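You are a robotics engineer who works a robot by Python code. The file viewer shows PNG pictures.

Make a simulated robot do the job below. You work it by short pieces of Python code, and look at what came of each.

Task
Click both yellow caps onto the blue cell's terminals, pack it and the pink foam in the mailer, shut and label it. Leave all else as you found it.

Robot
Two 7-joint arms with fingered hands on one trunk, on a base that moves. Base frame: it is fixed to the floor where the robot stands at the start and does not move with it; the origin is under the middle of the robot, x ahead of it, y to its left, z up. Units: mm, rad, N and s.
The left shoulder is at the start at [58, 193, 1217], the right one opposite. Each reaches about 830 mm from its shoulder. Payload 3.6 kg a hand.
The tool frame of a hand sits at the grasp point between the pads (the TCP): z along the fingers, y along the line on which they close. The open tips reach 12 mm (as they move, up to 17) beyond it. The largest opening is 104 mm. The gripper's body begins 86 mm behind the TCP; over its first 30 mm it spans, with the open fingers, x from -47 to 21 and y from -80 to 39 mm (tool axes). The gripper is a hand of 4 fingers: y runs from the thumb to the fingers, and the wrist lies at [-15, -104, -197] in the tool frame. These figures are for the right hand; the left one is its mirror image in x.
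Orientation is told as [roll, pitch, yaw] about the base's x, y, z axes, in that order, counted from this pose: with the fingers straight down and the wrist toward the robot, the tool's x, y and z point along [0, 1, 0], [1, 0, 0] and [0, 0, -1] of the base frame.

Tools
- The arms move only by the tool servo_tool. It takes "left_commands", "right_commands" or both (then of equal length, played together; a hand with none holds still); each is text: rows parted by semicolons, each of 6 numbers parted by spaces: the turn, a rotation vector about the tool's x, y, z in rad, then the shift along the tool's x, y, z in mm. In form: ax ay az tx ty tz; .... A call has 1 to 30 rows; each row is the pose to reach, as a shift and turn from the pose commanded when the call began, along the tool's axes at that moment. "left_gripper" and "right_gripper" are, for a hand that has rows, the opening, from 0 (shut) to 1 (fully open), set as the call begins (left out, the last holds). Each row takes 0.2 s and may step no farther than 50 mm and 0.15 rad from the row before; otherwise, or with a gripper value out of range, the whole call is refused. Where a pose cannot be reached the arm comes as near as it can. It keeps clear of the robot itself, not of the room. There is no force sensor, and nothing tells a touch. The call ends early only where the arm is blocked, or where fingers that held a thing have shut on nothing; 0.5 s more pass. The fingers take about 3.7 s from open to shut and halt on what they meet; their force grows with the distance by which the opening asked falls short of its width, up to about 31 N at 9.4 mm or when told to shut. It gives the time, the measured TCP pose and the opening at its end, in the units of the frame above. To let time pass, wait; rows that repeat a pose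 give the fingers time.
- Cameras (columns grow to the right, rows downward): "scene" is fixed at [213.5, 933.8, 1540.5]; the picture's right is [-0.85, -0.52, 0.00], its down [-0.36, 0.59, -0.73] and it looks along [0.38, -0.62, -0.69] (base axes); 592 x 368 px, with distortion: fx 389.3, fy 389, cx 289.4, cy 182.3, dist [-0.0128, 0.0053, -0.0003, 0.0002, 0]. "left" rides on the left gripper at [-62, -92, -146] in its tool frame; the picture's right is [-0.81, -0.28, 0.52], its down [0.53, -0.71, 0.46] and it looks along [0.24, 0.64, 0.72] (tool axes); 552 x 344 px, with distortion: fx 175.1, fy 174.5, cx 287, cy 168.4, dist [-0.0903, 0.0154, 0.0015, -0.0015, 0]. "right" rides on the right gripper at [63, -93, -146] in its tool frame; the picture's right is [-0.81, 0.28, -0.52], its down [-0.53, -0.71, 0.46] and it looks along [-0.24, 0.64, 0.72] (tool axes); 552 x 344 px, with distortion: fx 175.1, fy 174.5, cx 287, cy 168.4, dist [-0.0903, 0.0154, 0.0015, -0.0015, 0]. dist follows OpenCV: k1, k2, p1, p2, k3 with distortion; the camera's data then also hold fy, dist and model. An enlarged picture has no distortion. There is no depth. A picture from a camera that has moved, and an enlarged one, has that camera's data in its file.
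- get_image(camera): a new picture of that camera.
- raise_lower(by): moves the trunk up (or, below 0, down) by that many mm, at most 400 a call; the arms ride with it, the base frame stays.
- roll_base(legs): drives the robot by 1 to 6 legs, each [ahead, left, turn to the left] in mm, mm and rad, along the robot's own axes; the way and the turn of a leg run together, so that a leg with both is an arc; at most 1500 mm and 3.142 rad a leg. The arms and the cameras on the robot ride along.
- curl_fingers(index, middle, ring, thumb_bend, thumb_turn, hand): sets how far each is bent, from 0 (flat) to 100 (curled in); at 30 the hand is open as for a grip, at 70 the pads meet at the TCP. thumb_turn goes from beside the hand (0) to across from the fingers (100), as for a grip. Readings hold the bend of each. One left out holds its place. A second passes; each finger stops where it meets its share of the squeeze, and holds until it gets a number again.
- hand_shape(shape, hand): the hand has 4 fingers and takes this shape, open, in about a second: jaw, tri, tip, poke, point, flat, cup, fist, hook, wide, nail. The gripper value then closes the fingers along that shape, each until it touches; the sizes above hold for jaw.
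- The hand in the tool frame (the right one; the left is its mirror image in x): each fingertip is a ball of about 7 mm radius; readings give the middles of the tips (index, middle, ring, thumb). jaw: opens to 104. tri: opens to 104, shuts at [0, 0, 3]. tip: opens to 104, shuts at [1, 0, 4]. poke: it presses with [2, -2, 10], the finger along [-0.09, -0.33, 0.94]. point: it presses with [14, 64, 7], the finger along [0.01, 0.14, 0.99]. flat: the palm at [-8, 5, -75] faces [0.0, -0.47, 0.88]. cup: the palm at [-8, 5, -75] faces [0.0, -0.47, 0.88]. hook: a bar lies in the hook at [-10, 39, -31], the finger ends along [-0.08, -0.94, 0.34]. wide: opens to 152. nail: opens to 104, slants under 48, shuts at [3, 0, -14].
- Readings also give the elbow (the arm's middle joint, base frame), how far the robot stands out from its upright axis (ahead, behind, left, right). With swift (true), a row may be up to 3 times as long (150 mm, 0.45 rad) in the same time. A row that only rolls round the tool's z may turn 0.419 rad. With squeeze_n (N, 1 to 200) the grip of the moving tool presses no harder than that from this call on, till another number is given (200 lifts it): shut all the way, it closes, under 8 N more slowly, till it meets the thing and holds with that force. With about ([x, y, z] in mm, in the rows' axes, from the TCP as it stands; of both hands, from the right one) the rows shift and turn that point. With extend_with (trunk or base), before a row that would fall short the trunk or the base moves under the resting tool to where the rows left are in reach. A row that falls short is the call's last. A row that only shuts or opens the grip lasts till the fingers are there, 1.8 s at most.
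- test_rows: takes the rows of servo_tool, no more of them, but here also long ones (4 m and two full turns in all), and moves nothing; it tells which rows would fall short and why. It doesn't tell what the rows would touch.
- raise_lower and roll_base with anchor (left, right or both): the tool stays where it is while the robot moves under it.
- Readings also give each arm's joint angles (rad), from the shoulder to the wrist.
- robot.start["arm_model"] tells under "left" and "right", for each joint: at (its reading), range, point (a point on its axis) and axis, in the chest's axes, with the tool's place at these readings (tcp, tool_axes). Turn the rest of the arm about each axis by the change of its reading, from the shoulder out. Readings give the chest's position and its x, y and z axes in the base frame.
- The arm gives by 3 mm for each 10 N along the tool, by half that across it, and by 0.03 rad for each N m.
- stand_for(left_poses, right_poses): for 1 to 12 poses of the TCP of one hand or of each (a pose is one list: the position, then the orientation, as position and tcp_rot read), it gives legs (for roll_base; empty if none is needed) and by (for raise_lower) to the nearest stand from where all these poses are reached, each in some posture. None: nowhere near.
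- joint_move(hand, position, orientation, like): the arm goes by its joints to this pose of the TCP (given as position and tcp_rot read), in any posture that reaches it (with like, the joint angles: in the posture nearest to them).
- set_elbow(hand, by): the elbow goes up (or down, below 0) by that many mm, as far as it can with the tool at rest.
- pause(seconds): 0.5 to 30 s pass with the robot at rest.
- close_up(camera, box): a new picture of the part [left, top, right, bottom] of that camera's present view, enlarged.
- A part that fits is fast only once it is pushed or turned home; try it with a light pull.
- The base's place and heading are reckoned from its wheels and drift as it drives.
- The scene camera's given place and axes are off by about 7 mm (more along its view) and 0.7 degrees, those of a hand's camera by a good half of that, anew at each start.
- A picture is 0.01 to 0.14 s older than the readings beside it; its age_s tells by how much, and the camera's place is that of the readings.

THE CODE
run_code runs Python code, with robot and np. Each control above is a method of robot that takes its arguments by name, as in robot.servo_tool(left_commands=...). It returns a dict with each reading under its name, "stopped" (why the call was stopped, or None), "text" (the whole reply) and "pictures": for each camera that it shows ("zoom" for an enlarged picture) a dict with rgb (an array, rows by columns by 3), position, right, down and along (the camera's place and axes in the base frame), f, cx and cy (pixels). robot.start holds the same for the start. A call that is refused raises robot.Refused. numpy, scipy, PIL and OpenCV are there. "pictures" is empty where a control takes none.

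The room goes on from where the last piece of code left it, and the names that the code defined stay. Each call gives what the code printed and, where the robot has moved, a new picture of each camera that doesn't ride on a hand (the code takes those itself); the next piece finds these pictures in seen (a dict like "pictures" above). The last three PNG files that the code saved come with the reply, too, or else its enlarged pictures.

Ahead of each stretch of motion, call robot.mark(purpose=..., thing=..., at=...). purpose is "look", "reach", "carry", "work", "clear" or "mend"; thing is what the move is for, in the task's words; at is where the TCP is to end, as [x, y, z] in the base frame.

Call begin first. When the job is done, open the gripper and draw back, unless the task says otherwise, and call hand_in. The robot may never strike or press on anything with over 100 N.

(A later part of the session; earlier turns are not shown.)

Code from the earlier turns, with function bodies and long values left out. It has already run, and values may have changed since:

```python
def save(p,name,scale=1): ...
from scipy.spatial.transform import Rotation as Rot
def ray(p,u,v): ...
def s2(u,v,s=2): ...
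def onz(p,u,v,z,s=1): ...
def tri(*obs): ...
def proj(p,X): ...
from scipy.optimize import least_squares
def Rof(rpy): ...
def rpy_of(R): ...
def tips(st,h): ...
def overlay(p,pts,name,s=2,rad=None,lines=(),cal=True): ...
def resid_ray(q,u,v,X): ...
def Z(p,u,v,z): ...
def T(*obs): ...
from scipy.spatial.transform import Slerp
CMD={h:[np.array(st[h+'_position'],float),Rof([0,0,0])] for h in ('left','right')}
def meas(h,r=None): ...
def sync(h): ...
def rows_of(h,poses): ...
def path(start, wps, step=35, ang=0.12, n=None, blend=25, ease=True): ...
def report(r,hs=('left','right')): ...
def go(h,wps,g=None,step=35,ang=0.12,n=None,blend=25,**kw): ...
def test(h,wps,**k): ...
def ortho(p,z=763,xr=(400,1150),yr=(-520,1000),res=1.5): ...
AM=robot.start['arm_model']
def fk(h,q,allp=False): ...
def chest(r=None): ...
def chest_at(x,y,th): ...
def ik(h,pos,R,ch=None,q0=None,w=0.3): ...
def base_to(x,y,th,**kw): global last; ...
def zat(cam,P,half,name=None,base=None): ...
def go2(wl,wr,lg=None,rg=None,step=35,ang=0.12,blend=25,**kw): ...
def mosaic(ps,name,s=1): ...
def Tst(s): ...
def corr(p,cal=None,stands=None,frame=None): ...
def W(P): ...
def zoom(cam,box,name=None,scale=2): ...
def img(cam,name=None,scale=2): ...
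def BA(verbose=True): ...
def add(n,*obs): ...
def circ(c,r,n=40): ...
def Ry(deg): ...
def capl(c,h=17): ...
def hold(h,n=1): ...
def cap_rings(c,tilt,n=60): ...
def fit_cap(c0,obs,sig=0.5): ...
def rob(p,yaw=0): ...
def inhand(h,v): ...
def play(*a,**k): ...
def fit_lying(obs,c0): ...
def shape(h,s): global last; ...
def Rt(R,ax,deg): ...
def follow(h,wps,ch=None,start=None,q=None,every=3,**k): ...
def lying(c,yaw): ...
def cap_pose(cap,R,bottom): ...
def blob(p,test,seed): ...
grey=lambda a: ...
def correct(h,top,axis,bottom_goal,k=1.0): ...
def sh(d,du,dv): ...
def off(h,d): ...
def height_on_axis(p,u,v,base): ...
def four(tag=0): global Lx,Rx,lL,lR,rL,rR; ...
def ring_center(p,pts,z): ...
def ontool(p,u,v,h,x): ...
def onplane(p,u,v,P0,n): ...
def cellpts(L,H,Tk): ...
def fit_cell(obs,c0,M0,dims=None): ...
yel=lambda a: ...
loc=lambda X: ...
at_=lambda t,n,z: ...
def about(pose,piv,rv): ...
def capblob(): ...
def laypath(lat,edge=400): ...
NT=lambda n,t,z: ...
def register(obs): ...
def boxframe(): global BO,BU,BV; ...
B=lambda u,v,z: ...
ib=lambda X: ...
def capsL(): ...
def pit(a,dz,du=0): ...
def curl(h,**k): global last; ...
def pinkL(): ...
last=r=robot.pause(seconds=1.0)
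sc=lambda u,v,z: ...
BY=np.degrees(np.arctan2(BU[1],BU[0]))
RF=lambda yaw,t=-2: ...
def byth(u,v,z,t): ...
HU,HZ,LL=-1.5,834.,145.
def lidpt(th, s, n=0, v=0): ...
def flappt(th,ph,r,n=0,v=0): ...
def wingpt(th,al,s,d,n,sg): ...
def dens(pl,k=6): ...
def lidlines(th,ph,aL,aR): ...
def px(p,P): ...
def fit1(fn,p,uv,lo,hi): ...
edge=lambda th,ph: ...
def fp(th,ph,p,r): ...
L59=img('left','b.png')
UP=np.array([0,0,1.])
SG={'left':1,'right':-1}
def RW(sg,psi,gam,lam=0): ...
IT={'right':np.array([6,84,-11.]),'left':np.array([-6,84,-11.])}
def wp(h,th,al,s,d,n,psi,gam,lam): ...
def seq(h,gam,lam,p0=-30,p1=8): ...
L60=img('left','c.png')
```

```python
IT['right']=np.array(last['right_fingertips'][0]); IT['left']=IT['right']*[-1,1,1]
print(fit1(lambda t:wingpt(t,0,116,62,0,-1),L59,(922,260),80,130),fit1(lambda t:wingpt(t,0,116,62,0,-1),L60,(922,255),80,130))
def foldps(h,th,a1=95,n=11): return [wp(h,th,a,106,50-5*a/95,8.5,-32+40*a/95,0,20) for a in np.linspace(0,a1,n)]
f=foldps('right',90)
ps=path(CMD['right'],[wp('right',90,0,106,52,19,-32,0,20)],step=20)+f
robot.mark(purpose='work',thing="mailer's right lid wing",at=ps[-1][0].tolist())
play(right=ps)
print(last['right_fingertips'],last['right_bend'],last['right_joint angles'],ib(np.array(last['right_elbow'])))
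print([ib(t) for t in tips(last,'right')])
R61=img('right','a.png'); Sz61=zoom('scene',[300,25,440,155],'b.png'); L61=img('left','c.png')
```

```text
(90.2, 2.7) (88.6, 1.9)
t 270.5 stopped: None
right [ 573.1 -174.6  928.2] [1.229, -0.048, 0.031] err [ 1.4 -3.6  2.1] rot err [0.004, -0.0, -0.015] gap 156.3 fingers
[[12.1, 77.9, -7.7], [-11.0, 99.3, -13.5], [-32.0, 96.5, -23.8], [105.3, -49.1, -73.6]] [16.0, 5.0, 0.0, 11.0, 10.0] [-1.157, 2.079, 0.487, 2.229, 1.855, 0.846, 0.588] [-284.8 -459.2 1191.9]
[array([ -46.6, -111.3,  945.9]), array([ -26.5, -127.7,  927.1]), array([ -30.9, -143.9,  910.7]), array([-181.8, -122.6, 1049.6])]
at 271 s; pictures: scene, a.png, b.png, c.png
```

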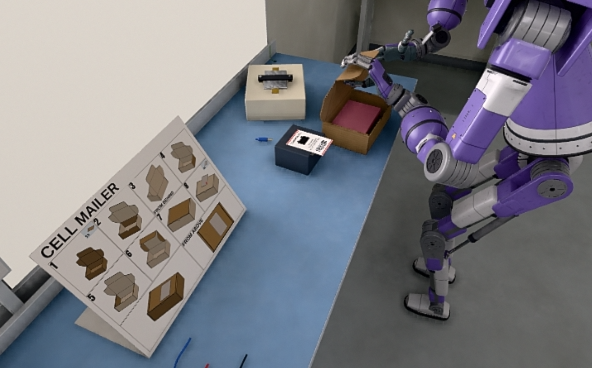

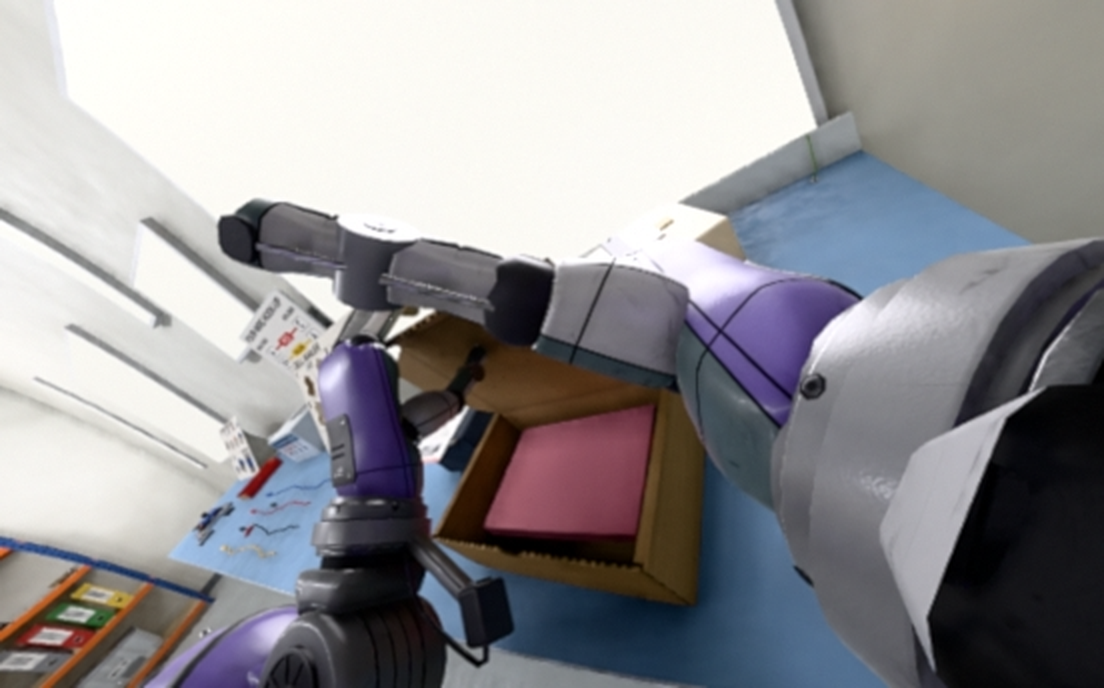

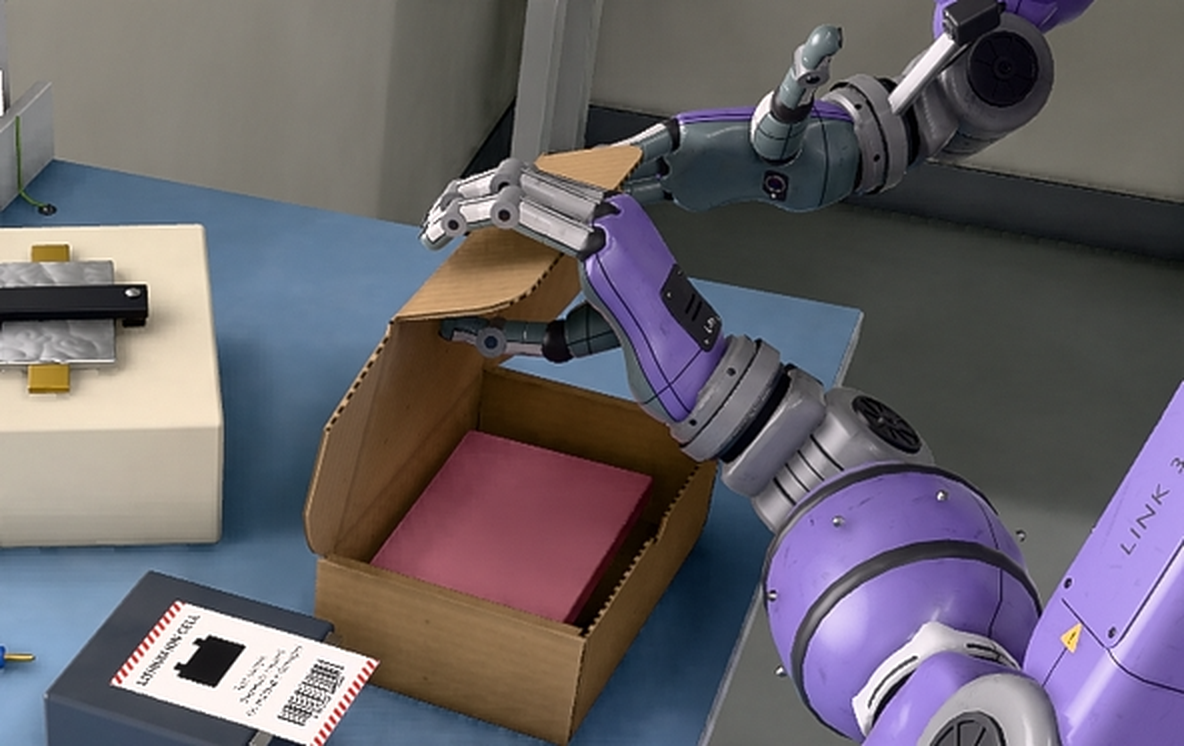

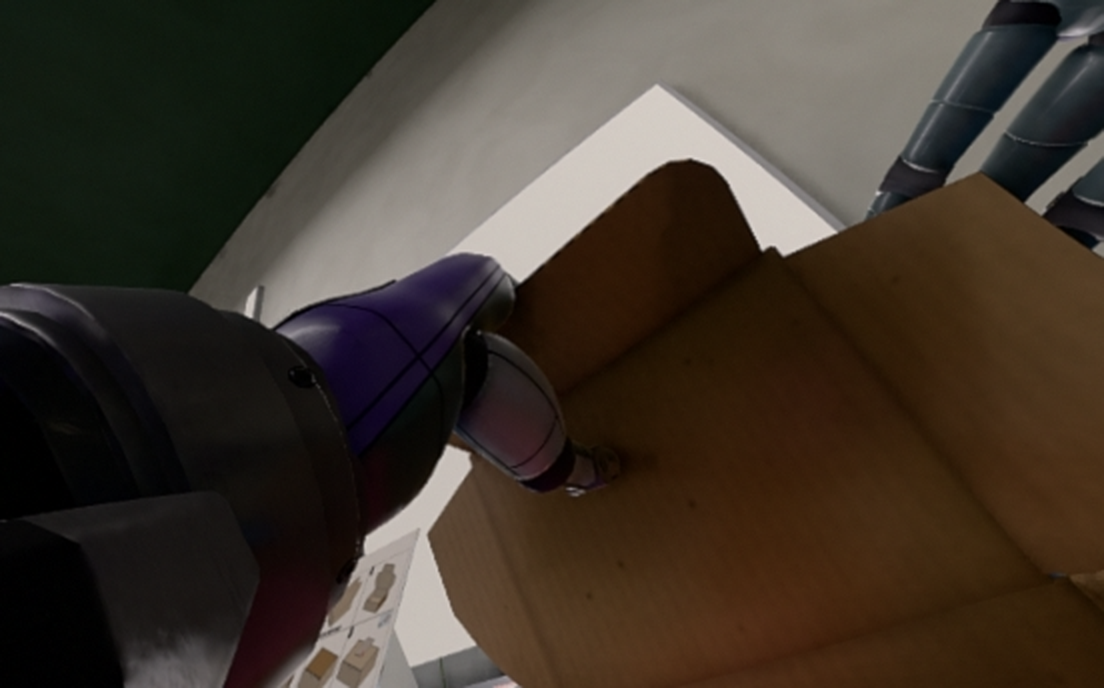

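```python
Sz62=zoom('scene',[310,70,410,160],'a.png'); Rz62=zoom('right',[190,140,400,320],'b.png'); Lz62=zoom('left',[420,220,552,344],'c.png')
print(last['text'])
```

```text
clock: 270.5
left_position: [637.6, -44.5, 962.9]
left_tcp_rot: [-0.026, -1.39, 0.205]
left_finger_gap: 44.9
left_shape: wide
left_bend: [53.0, 53.0, 52.0, 54.0, 100.0]
left_fingertips: [[-5.2, 29.9, 4.3], [10.9, 30.2, 4.1], [28.0, 31.0, -0.1], [0.7, -30.8, 3.2]]
left_joint angles: [0.593, 0.41, -1.138, 1.857, -1.74, -1.22, 1.778]
left_elbow: [258.1, 167.8, 929.2]
right_position: [573.1, -174.6, 928.2]
right_tcp_rot: [1.229, -0.048, 0.031]
right_finger_gap: 156.3
right_shape: fingers
right_bend: [16.0, 5.0, 0.0, 11.0, 10.0]
right_fingertips: [[12.1, 77.9, -7.7], [-11.0, 99.3, -13.5], [-32.0, 96.5, -23.8], [105.3, -49.1, -73.6]]
right_joint angles: [-1.157, 2.079, 0.487, 2.229, 1.855, 0.846, 0.588]
right_elbow: [477.3, -559.9, 1191.9]
right joints allow a turn about the tool's z of: [2.967, -0.873]
trunk travel left (down, up): [-447.0, 89.0]
robot x, y, heading: [182.4, -144.5, 0.162]
stands out: [485.0, 260.0, 360.0, 537.0]
chest position: [223.3, -136.1, 1224.8]
chest axes: [[0.9043, 0.1475, -0.4005], [-0.1608, 0.987, 0.0005], [0.3954, 0.064, 0.9163]]
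at 271 s; pictures: a.png, b.png, c.png
```

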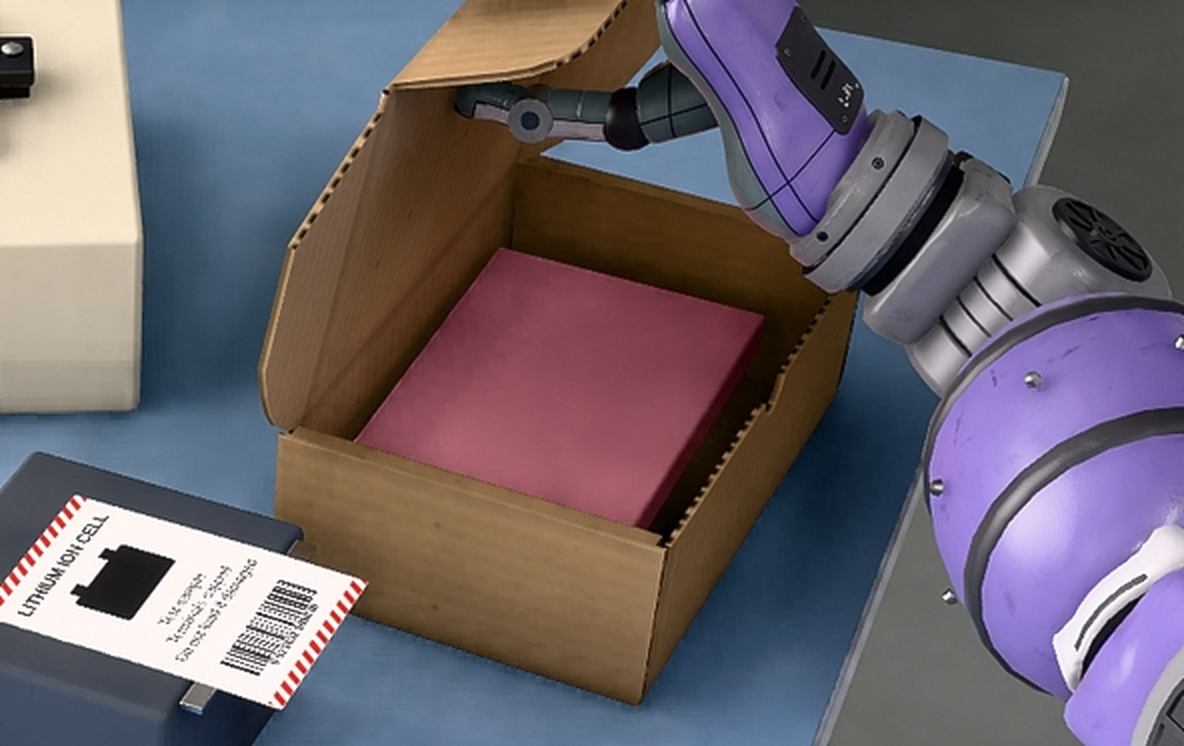

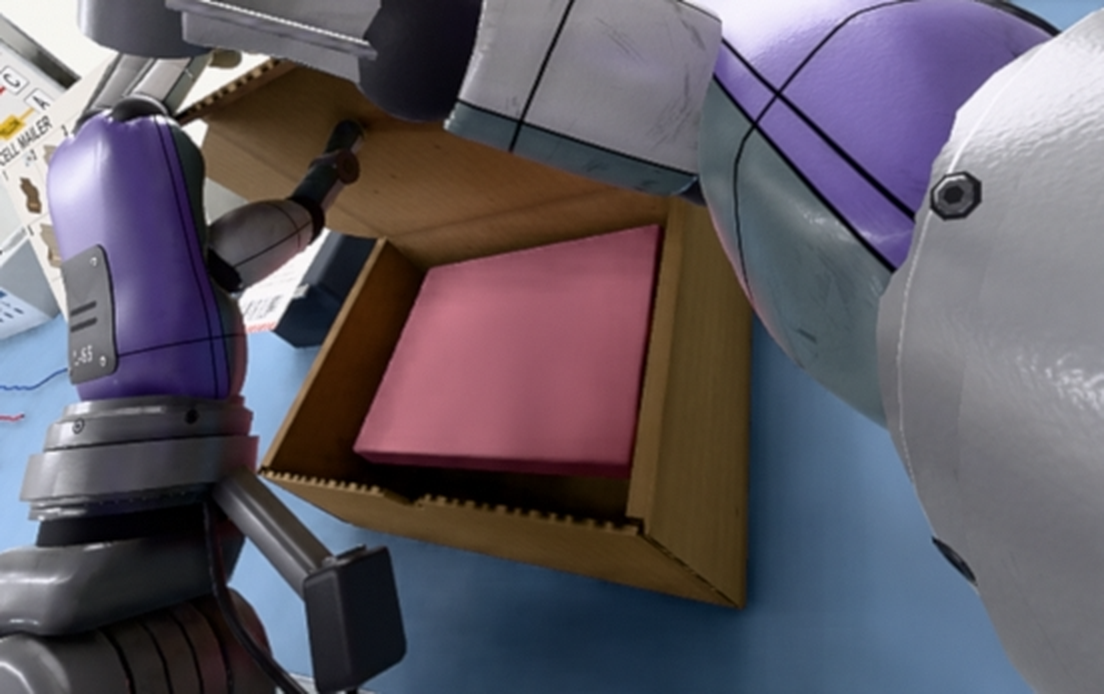

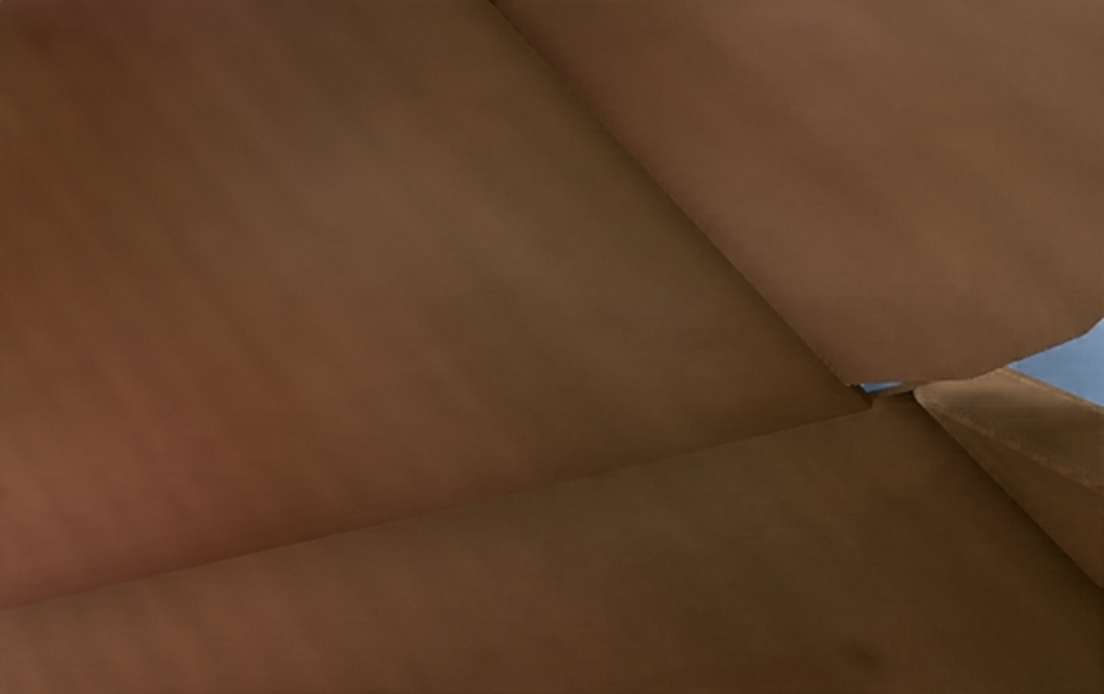

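```python
BO0,BU0,BV0=BO.copy(),BU.copy(),BV.copy()
def feat(n,a):
    th,ph,aL,aR=a
    d={'FLt':B(-150,114,834),'FLb':B(-150,114,762),'BLt':B(0,114,834),'FRt':B(-150,-114,834),'FRb':B(-150,-114,762),'BRt':B(0,-114,834),'BRb':B(0,-114,762),'BLb':B(0,114,762),
       'wL':wingpt(th,aL,116,62,0,1),'wL2':wingpt(th,aL,63,62,0,1),'wR':wingpt(th,aR,116,62,0,-1),'wR2':wingpt(th,aR,63,62,0,-1),'cL':lidpt(th,LL,0,102.5),'cR':lidpt(th,LL,0,-102.5),'nL':B(-152,10.5,834),'nR':B(-152,-11.5,834)}
    if n=='edge': return np.array([ib(x) for x in [flappt(th,ph,66,0,v) for v in np.linspace(-80,80,33)]])
    return ib(d[n])[None]
def fitbox(obs,a0,tilt=True,pw=0.05):
    c=np.array([-75,0,762.]); M0=np.stack([BU,BV,UP],1)
    def f(x):
        Q=Rot.from_rotvec(np.radians(x[3:6])).as_matrix(); r=[]
        for n,p,u,v in obs:
            X=BO+((feat(n,x[6:])-c)@Q.T+c+x[:3])@M0.T; q=corr(p); k=np.linalg.norm(X.mean(0)-q['position'])/q['f']/2
            uv=px(p,X)-[u,v]
            if len(X)>1:
                i=min(np.argmin(np.linalg.norm(uv,axis=1)),len(X)-2); t=uv[i+1]-uv[i]; t/=np.linalg.norm(t); r+=[k*(uv[i,0]*t[1]-uv[i,1]*t[0]),0]
            else: r+=list(k*uv[0])
        w=pw if tilt else 50
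        return np.array(r+[x[0]*pw/10,x[1]*pw/10,x[2]*w,x[3]*w,x[4]*w,x[5]*pw/10]+list((x[6:]-a0)*0.002))
    s=least_squares(f,np.r_[np.zeros(6),a0])
    print('shift',s.x[:3],'rot',s.x[3:6],'th,ph,aL,aR',s.x[6:],'res',np.hypot(*s.fun[:-10].reshape(-1,2).T)); return s.x
ob=[('FLt',Sz62,664,547),('FLb',Sz62,641,705),('BLt',Sz62,279,435),('wL',Sz62,290,250),('cL',Sz62,385,92),('FRb',Rz62,743,607),('FRt',Rz62,655,533),('FLt',Rz62,259,469),
    ('wR',L61,979,172),('cR',L61,772,247),('wL',L61,428,537),('edge',L61,590,215),('edge',Sz62,605,27)]
x=fitbox(ob,[75,55,0,50]); x=fitbox(ob,[75,55,0,50],False)
```

```text
shift [-10.    6.9   0.5] rot [-0.6  0.  -6.9] th,ph,aL,aR [78.9 56.7  1.4 36.5] res [0.9 1.3 1.2 2.6 2.2 2.3 3.5 0.9 1.5 1.  2.5 1.1 0.6]
shift [-9.9  8.6  0. ] rot [-0.  -0.  -6.8] th,ph,aL,aR [78.8 56.3  1.5 42.9] res [0.8 1.4 1.2 3.  2.7 1.7 3.2 1.3 3.6 1.1 3.3 1.7 0.8]
at 271 s; pictures: none, as the robot has not moved
```

```python
def setframe(x):
    global BO,BU,BV,BY
    c=B(-75+x[0],x[1],0); Q=Rot.from_euler('z',np.radians(x[5])).as_matrix(); BU=Q@BU; BV=Q@BV; BO=c+75*BU; BY=np.degrees(np.arctan2(BU[1],BU[0])); print('frame',BO,round(BY,2))
setframe(x)
print([ib(t) for t in tips(last,'right')],[ib(t) for t in tips(last,'left')])
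def tipat(h,P,R): return (P-R@IT[h],R)
robot.mark(purpose='mend',thing="mailer's right lid wing",at=wp('right',89,0,106,52,14,-30,0,20)[0].tolist())
go2([off('left',16*BU+[0,0,1])],[tipat('right',B(3,-121,943),RW(-1,-5,0,20)),wp('right',89,0,106,52,15,-30,0,20)],step=15,blend=5)
print([ib(t) for t in tips(last,'right')],[ib(t) for t in tips(last,'left')])
Sz63=zoom('scene',[305,50,415,160],'a.png'); Rz63=zoom('right',[190,140,400,320],'b.png'); L63=img('left','c.png')
```

```text
frame [666.4 -59.7   0. ] 3.37
[array([ -22.8, -114.5,  945.9]), array([  -0.9, -128.4,  927.1]), array([  -3.4, -145. ,  910.7]), array([-155.8, -141.7, 1049.6])] [array([-17.7,  13. , 991.6]), array([-19.7,  29. , 991.8]), array([-25.8,  45.5, 993.3]), array([-30.3,  17.2, 932. ])]
t 272.7 stopped: None
left [654.1 -44.  962.8] [-0.03, -1.392, 0.208] err [-1.5 -1.  -1.4] rot err [-0.006, 0.003, 0.001] gap 45.7 wide
right [ 617.7 -250.8  944.6] [1.265, 0.174, 0.557] err [-0.5  0.3  0.9] rot err [-0.002, 0.002, 0.001] gap 158.2 fingers
[array([  11.8, -155.1,  940.9]), array([  32.9, -155.9,  921.1]), array([  35.6, -172.8,  904.9]), array([ -65.3, -234.6, 1073.8])] [array([ -1.9,  12.7, 992.3]), array([ -3.3,  28.5, 991.7]), array([ -9.3,  45. , 993.2]), array([-13.6,  15. , 931.1])]
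at 273 s; pictures: scene, a.png, b.png, c.png
```

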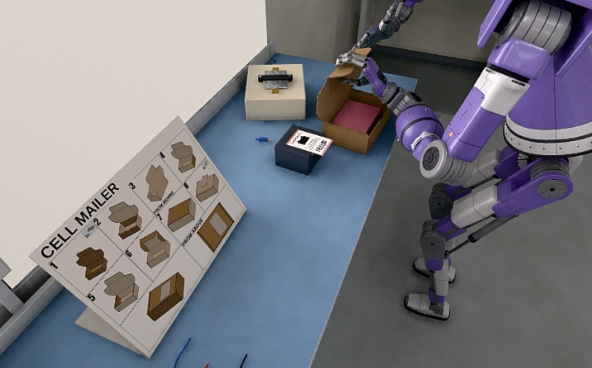

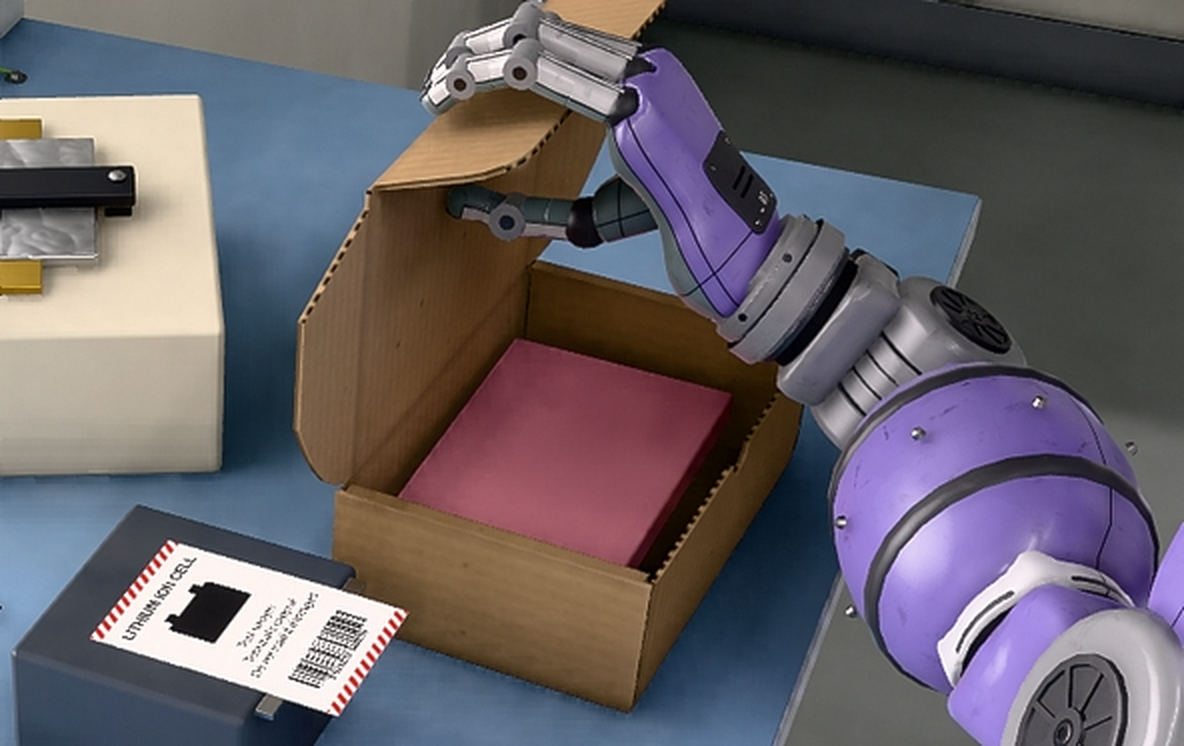

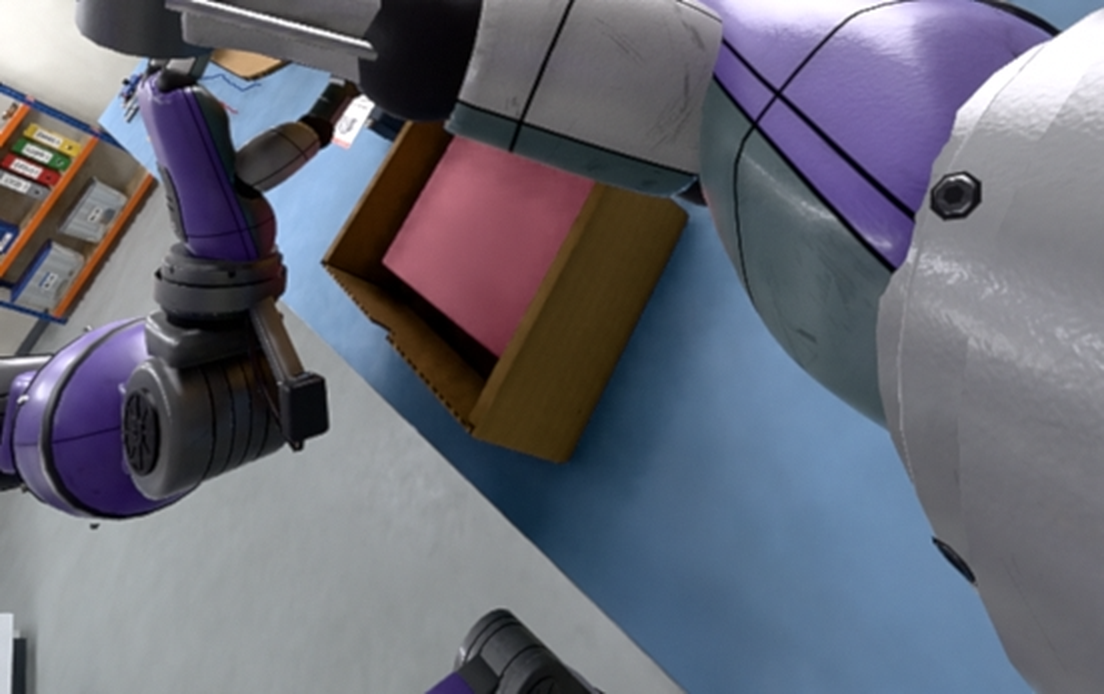

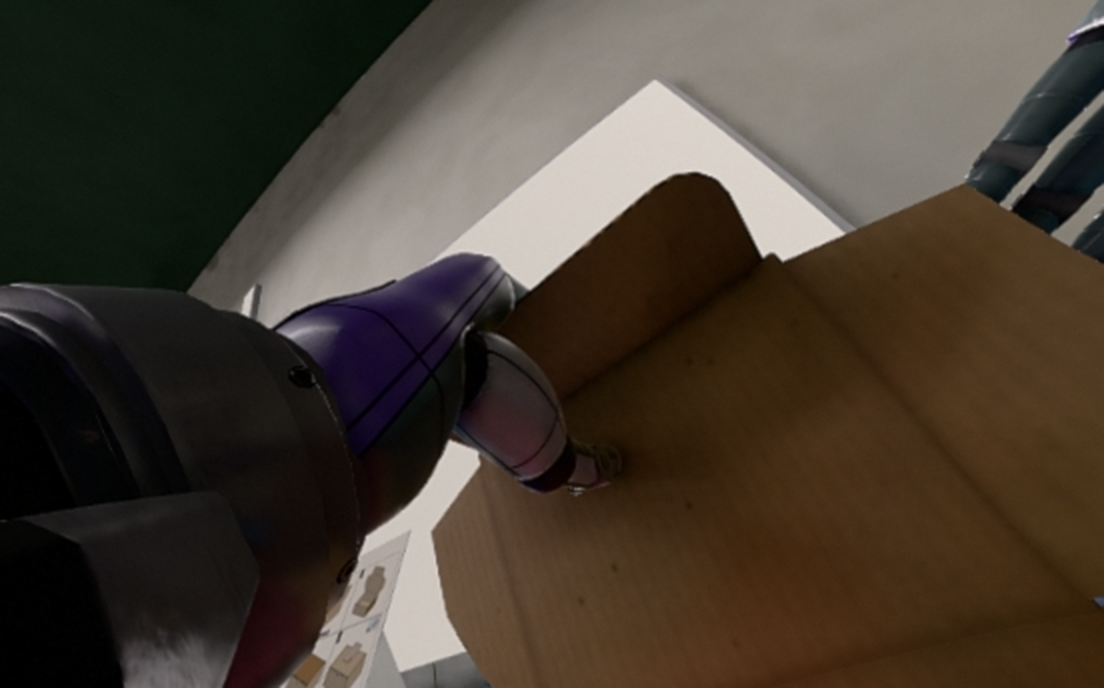

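```python
ob=[('FLt',Sz63,650,584),('FLb',Sz63,631,713),('BLt',Sz63,335,491),('wL',Sz63,300,322),('wL2',Sz63,295,429),('cL',Sz63,367,191),('FRb',Rz63,566,463),('FRt',Rz63,482,440),('FLt',Rz63,322,262),('BRb',Rz63,688,212),
    ('wR',L63,965,184),('cR',L63,772,254),('wL',L63,432,532),('edge',L63,590,238),('edge',Sz63,547,138)]
x=fitbox(ob,[85,55,0,30]); x=fitbox(ob,[85,55,0,30],False); setframe(x)
overlay(L63,[],'a.png',lines=lidlines(*x[6:]))
print([ib(t) for t in tips(last,'right')],[ib(t) for t in tips(last,'left')])
```

```text
shift [-0.2  1.2 -1.3] rot [ 0.3 -0.1  0.4] th,ph,aL,aR [89.7 68.8  0.1 19.9] res [1.5 1.1 1.1 1.4 1.6 1.8 1.8 4.6 0.  2.9 0.7 0.3 3.6 0.5 0.3]
shift [-0. -0. -0.] rot [0.  0.  0.4] th,ph,aL,aR [89.6 69.6  0.3 17.6] res [0.6 0.5 1.2 1.6 1.5 1.8 1.3 5.3 0.5 2.7 3.  1.4 4.2 0.  0. ]
frame [666.3 -59.3   0. ] 3.74
[array([  10.8, -155.6,  940.9]), array([  31.9, -156.6,  921.1]), array([  34.5, -173.5,  904.9]), array([ -66.8, -234.7, 1073.8])] [array([ -1.8,  12.2, 992.3]), array([ -3.1,  28.1, 991.7]), array([ -9. ,  44.6, 993.2]), array([-13.5,  14.6, 931.1])]
at 273 s; pictures: a.png
```

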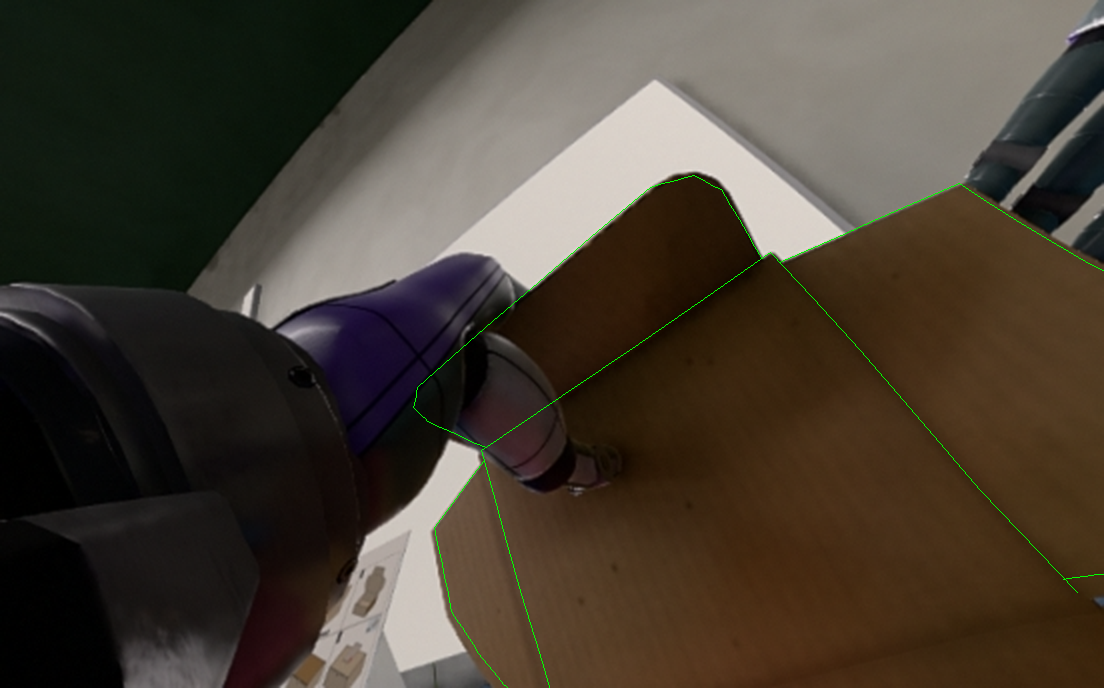

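```python
f=foldps('right',89,94,12)[1:]
robot.mark(purpose='work',thing="mailer's right lid wing",at=f[-1][0].tolist())
play(right=f)
print(last['right_fingertips'],last['right_joint angles'],ib(np.array(last['right_elbow'])))
print([ib(t) for t in tips(last,'right')])
Sz64=zoom('scene',[305,50,415,160],'a.png'); Rz64=zoom('right',[190,140,400,320],'b.png'); L64=img('left','c.png')
```

```text
t 275.4 stopped: None
right [ 548.2 -163.3  926. ] [1.221, -0.046, -0.061] err [ 0.6 -1.7  0.5] rot err [-0.004, -0.001, -0.002] gap 159.4 fingers
[[8.5, 80.9, -9.1], [-11.0, 99.3, -13.5], [-32.0, 96.5, -23.8], [104.0, -48.7, -74.0]] [-1.155, 2.267, 0.333, 2.335, 2.025, 1.185, 0.464] [-179.9 -447.  1190.6]
[array([ -45.7, -111.8,  940.8]), array([ -28.1, -124.9,  924.9]), array([ -32.2, -141.4,  908.6]), array([-182.8, -122.9, 1046.7])]
at 275 s; pictures: scene, a.png, b.png, c.png
```

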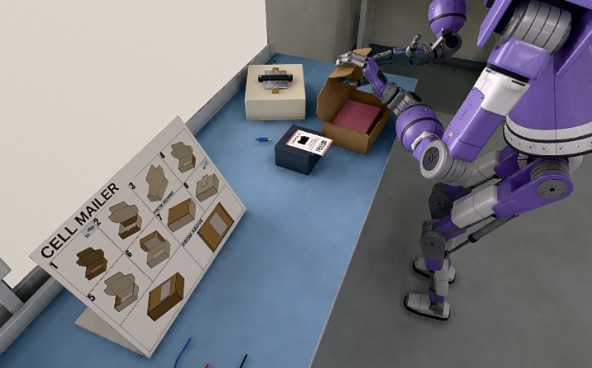

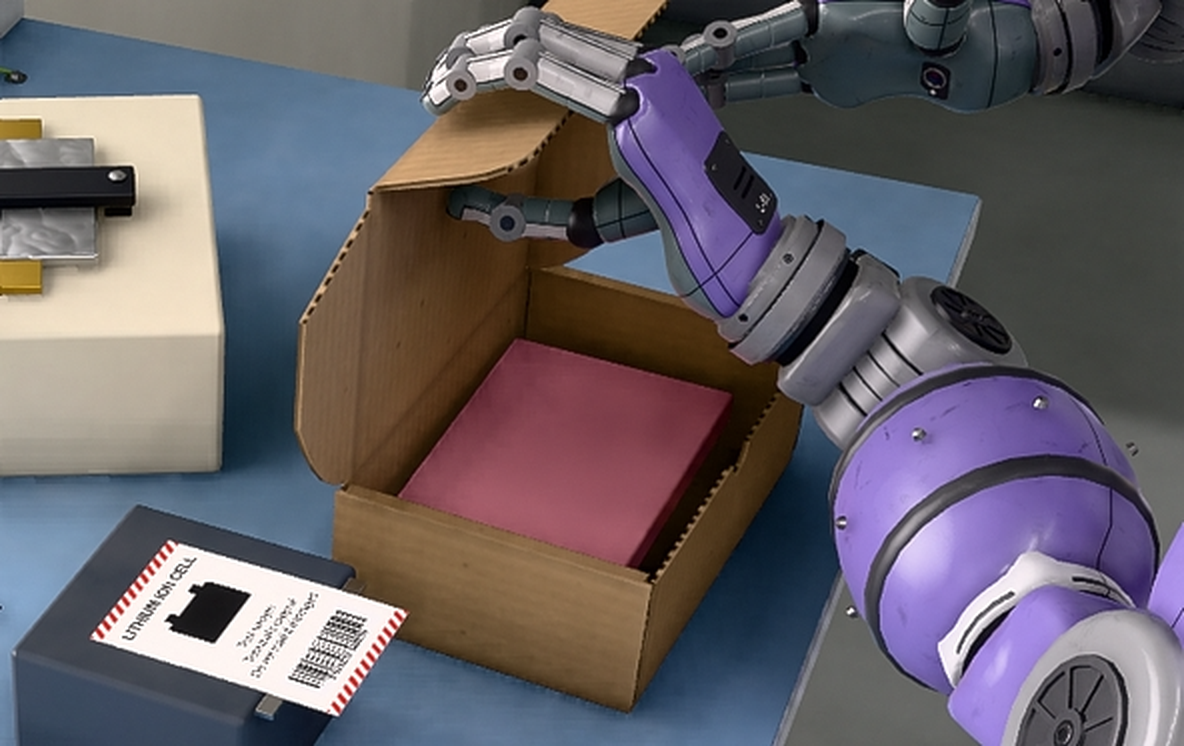

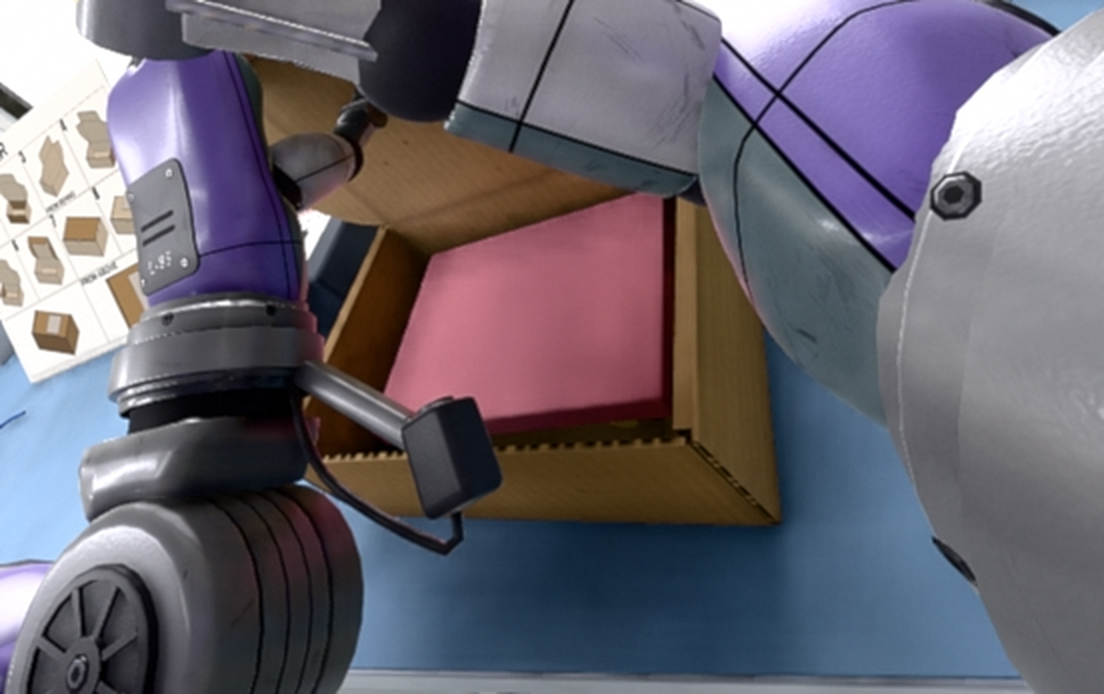

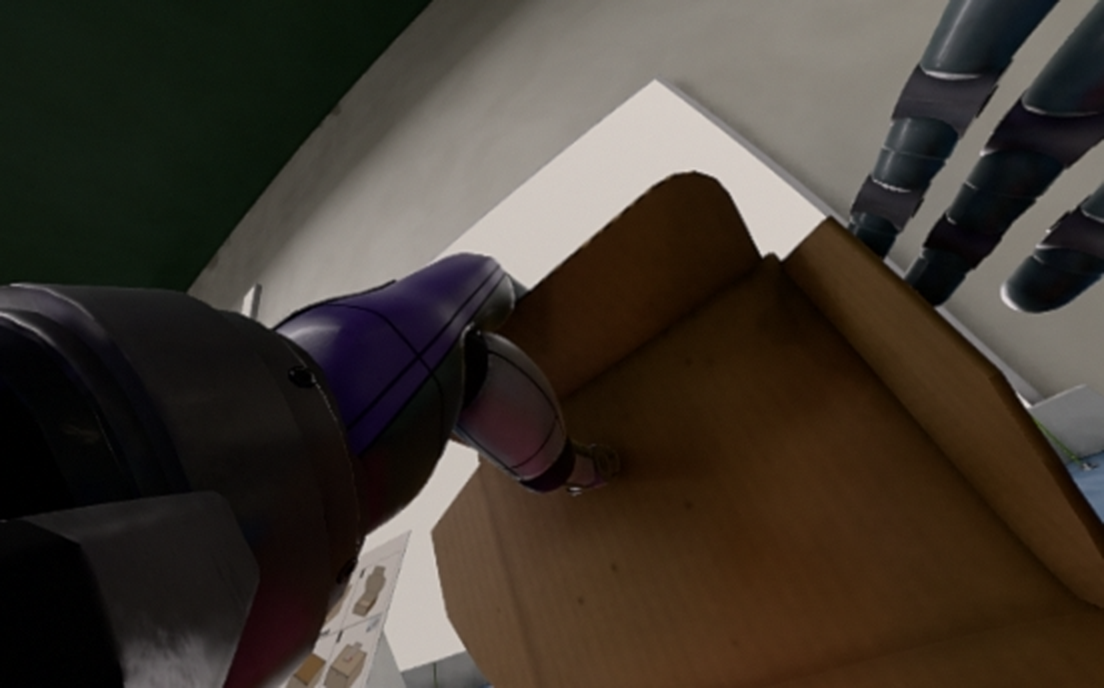

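```python
print(fit1(lambda a:wingpt(89,a,116,62,0,-1),L64,(830,216),60,120),fit1(lambda a:wingpt(89,a,63,62,0,-1),L64,(995,373),60,120))
def lidcloud(th,ph,aL,aR):
    P=[lidpt(th,s,0,v) for s in np.linspace(0,LL,16) for v in np.linspace(-102,102,22)]+[flappt(th,ph,r,0,v) for r in np.linspace(0,66,8) for v in np.linspace(-96,96,21)]
    for al,sg in((aL,1),(aR,-1)):
        for d in np.linspace(0,62,8):
            P+=[wingpt(th,al,s,d,0,sg) for s in np.linspace(np.interp(d,[0,11,22,32,46,62],[3,4,11,19,37,63]),138-22*d/62,12)]
    return np.array(P)
def handcloud(h,ft):
    m=-1 if h=='left' else 1; ft=np.array(ft); P=[]
    for t,x in zip(ft[:3],(10,-11,-32)):
        b=np.array([m*x,22,-62.]); P+=[(b+(t-b)*k,8+6*np.sin(np.pi*k)) for k in np.linspace(0,1,7)]
    b=np.array([m*5,-45,-85.]); P+=[(b+(ft[3]-b)*k,16-8*k) for k in np.linspace(0,1,7)]
    P+=[(np.array([m*x,y,-85+0.53*y]),20) for x in (5,-12,-30) for y in (15,-10,-35,-60)]+[(np.array([m*63,-93,-146.]),28),(np.array([m*-15,-104,-197.]),50)]
    return np.array([p for p,r in P]),np.array([r for p,r in P])
from scipy.spatial import cKDTree
def clear(h,ps,cloud,ft=None):
    P,r=handcloud(h,ft if ft is not None else last[h+'_fingertips']); t=cKDTree(cloud)
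    return np.array([(t.query(p+P@R.T)[0]-r).min() for p,R in ps])
robot.mark(purpose='reach',thing="mailer's left lid wing",at=wp('left',89,0,76,52,17,-32,0,20)[0].tolist())
curl('left',index=16,middle=5,ring=0,thumb_bend=25)
ft=[[-8.3,77.9,-7.1],[11,99.3,-13.5],[32,96.5,-23.8],[0,-70,-3]]
R_a=CMD['left'][1]; R_b=RW(1,-20,0,20); Rm=Slerp([0,1],Rot.from_matrix([R_a,R_b]))
wl=[(B(-95,30,972),Rm(0.05).as_matrix()),(B(-115,150,950),Rm(0.55).as_matrix()),wp('left',89,0,80,105,-10,-24,0,20),wp('left',89,0,76,90,20,-30,0,20),wp('left',89,0,76,52,17,-32,0,20)]
ps=path(CMD['left'],wl,blend=15); print(len(ps),clear('left',ps,np.vstack([lidcloud(89,60,0,90),lidcloud(89,45,0,90)]),ft)); test('left',wl+[wp('left',89,a,76+30*a/95,50,8.5,-32+40*a/95,0,20) for a in (30,60,98)]+[wp('left',t,98,106,45,8.5,8,0,20) for t in (60,33)])
Sz65=zoom('scene',[295,20,425,160],'a.png'); L65=img('left','c.png')
```

```text
(86.0, 0.5) (86.2, 1.8)
None [[-7.8, 63.9, 0.1], [11.6, 62.2, 2.7], [29.6, 63.6, -2.7], [4.6, -62.8, -0.1]] [28.0, 28.0, 27.0, 30.0, 100.0] 112.4
23 [-10.    6.2  27.6  26.4  20.5  14.7   8.7   5.6  14.7  27.1  39.6  48.8
  37.   27.6  23.2  22.8  23.3  26.1  29.9  34.2  27.4  12.2   3.2]
every row is in reach
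left fingertips at the last pose, as now bent (base frame): [[531.0, 28.0, 849.0], [530.0, 31.0, 830.0], [530.0, 44.0, 815.0], [407.0, 7.0, 831.0]]
at 277 s; pictures: scene, a.png, c.png
```

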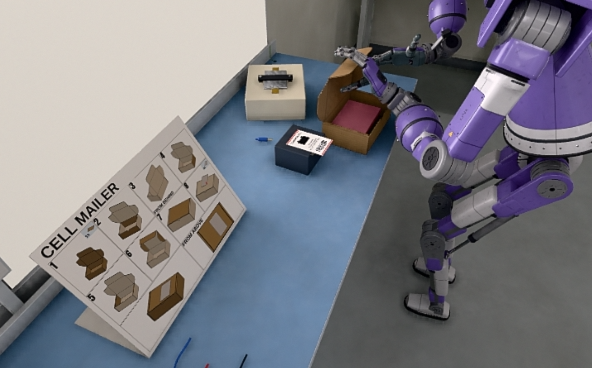

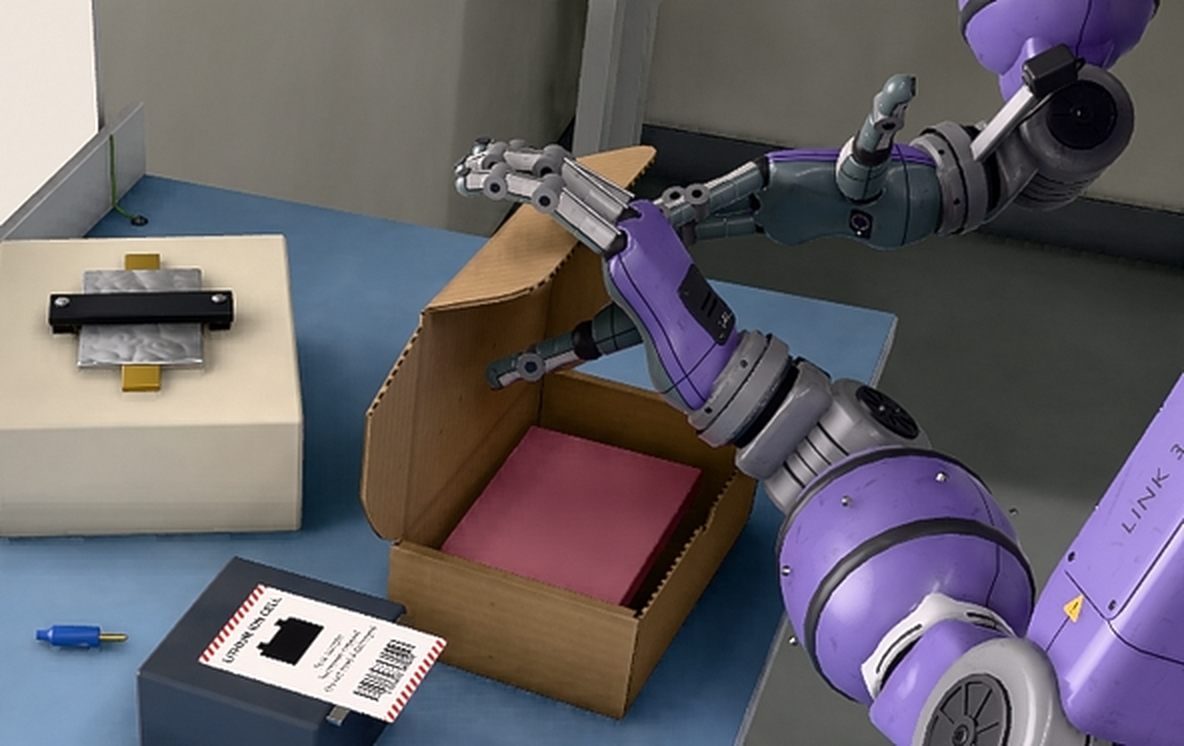

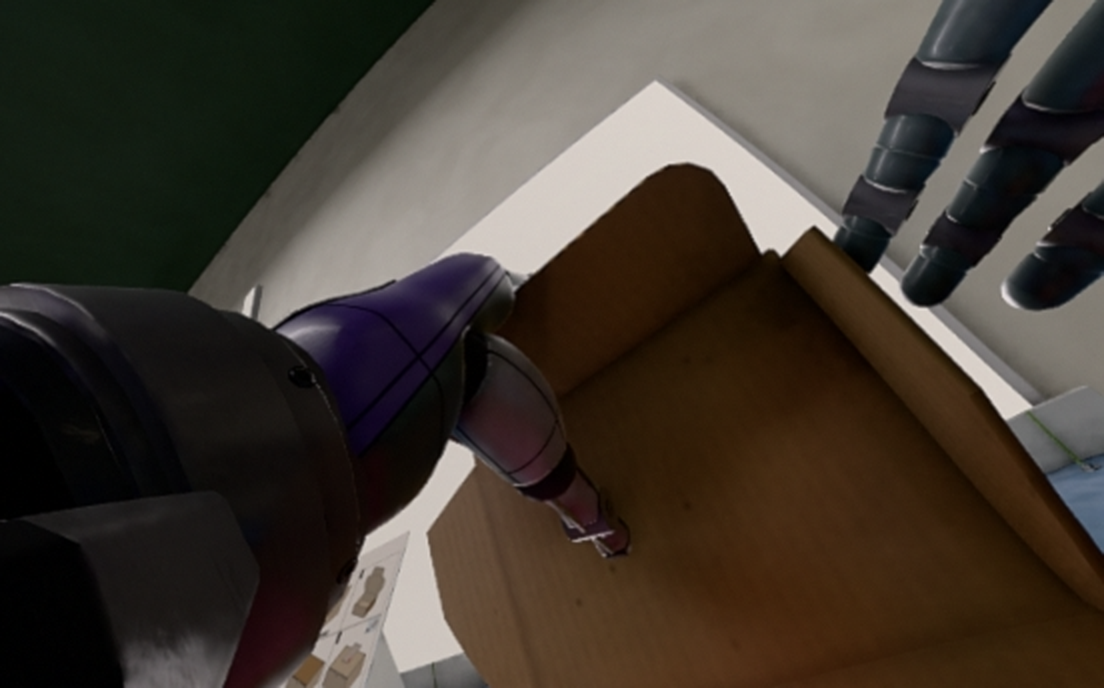

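```python
print(fit1(lambda t:wingpt(t,0,116,62,0,1),L65,(428,535),70,100),fit1(lambda a:wingpt(88.5,a,116,62,0,-1),L65,(815,226),60,120),fit1(lambda f:edge(88.5,f),L65,(590,222),30,150), last['right_fingertips'],ib(tips(last,'right')[0]))
wl[1]=(B(-128,150,950),Rm(0.55).as_matrix())
ps=path(CMD['left'],wl,blend=15); print(clear('left',ps,np.vstack([lidcloud(89,60,0,90),lidcloud(89,45,0,90)]),ft))
print('low z',min((p+handcloud('left',ft)[0]@R.T)[:,2].min() for p,R in ps))
play(left=ps)
print(last['left_fingertips'],last['left_joint angles'],ib(np.array(last['left_elbow'])))
print([ib(t) for t in tips(last,'left')],ib(tips(last,'right')[0]))
Sz66=zoom('scene',[295,20,425,160],'a.png'); Rz66=zoom('right',[190,140,400,320],'b.png'); L66=img('left','c.png')
```

```text
(86.8, 9.0) (91.4, 6.6) (66.0, 0.7) [[8.1, 75.3, -5.0], [-11.0, 99.3, -13.5], [-32.0, 96.5, -23.8], [104.0, -48.7, -74.0]] [ -50.2 -107.5  939. ]
[-10.    6.2  27.7  27.6  22.9  18.5  14.1  10.1  15.5  27.   40.1  53.
  42.8  31.7  25.4  25.7  26.8  28.   30.7  34.3  27.4  12.2   3.2]
low z 873.8882093316392
t 282.7 stopped: None
left [598.8 125.1 914.5] [-1.272, 0.183, -0.464] err [ 0.4 -2.1 -0. ] rot err [-0.0, 0.001, 0.002] gap 127.6 fingers
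[[-8.0, 78.8, -7.9], [11.1, 99.4, -12.5], [31.5, 94.6, -22.1], [4.6, -62.8, -0.1]] [1.105, 0.871, -0.878, 1.122, -0.77, 1.377, 2.906] [-314.1  385.4 1063.1]
[array([ 15.7, 152.8, 910. ]), array([ 35.6, 152.8, 889.6]), array([ 36.6, 169.8, 874.1]), array([-108.6,  221.2,  921.6])] [ -51.6 -106.1  939.7]
at 283 s; pictures: scene, a.png, b.png, c.png
```

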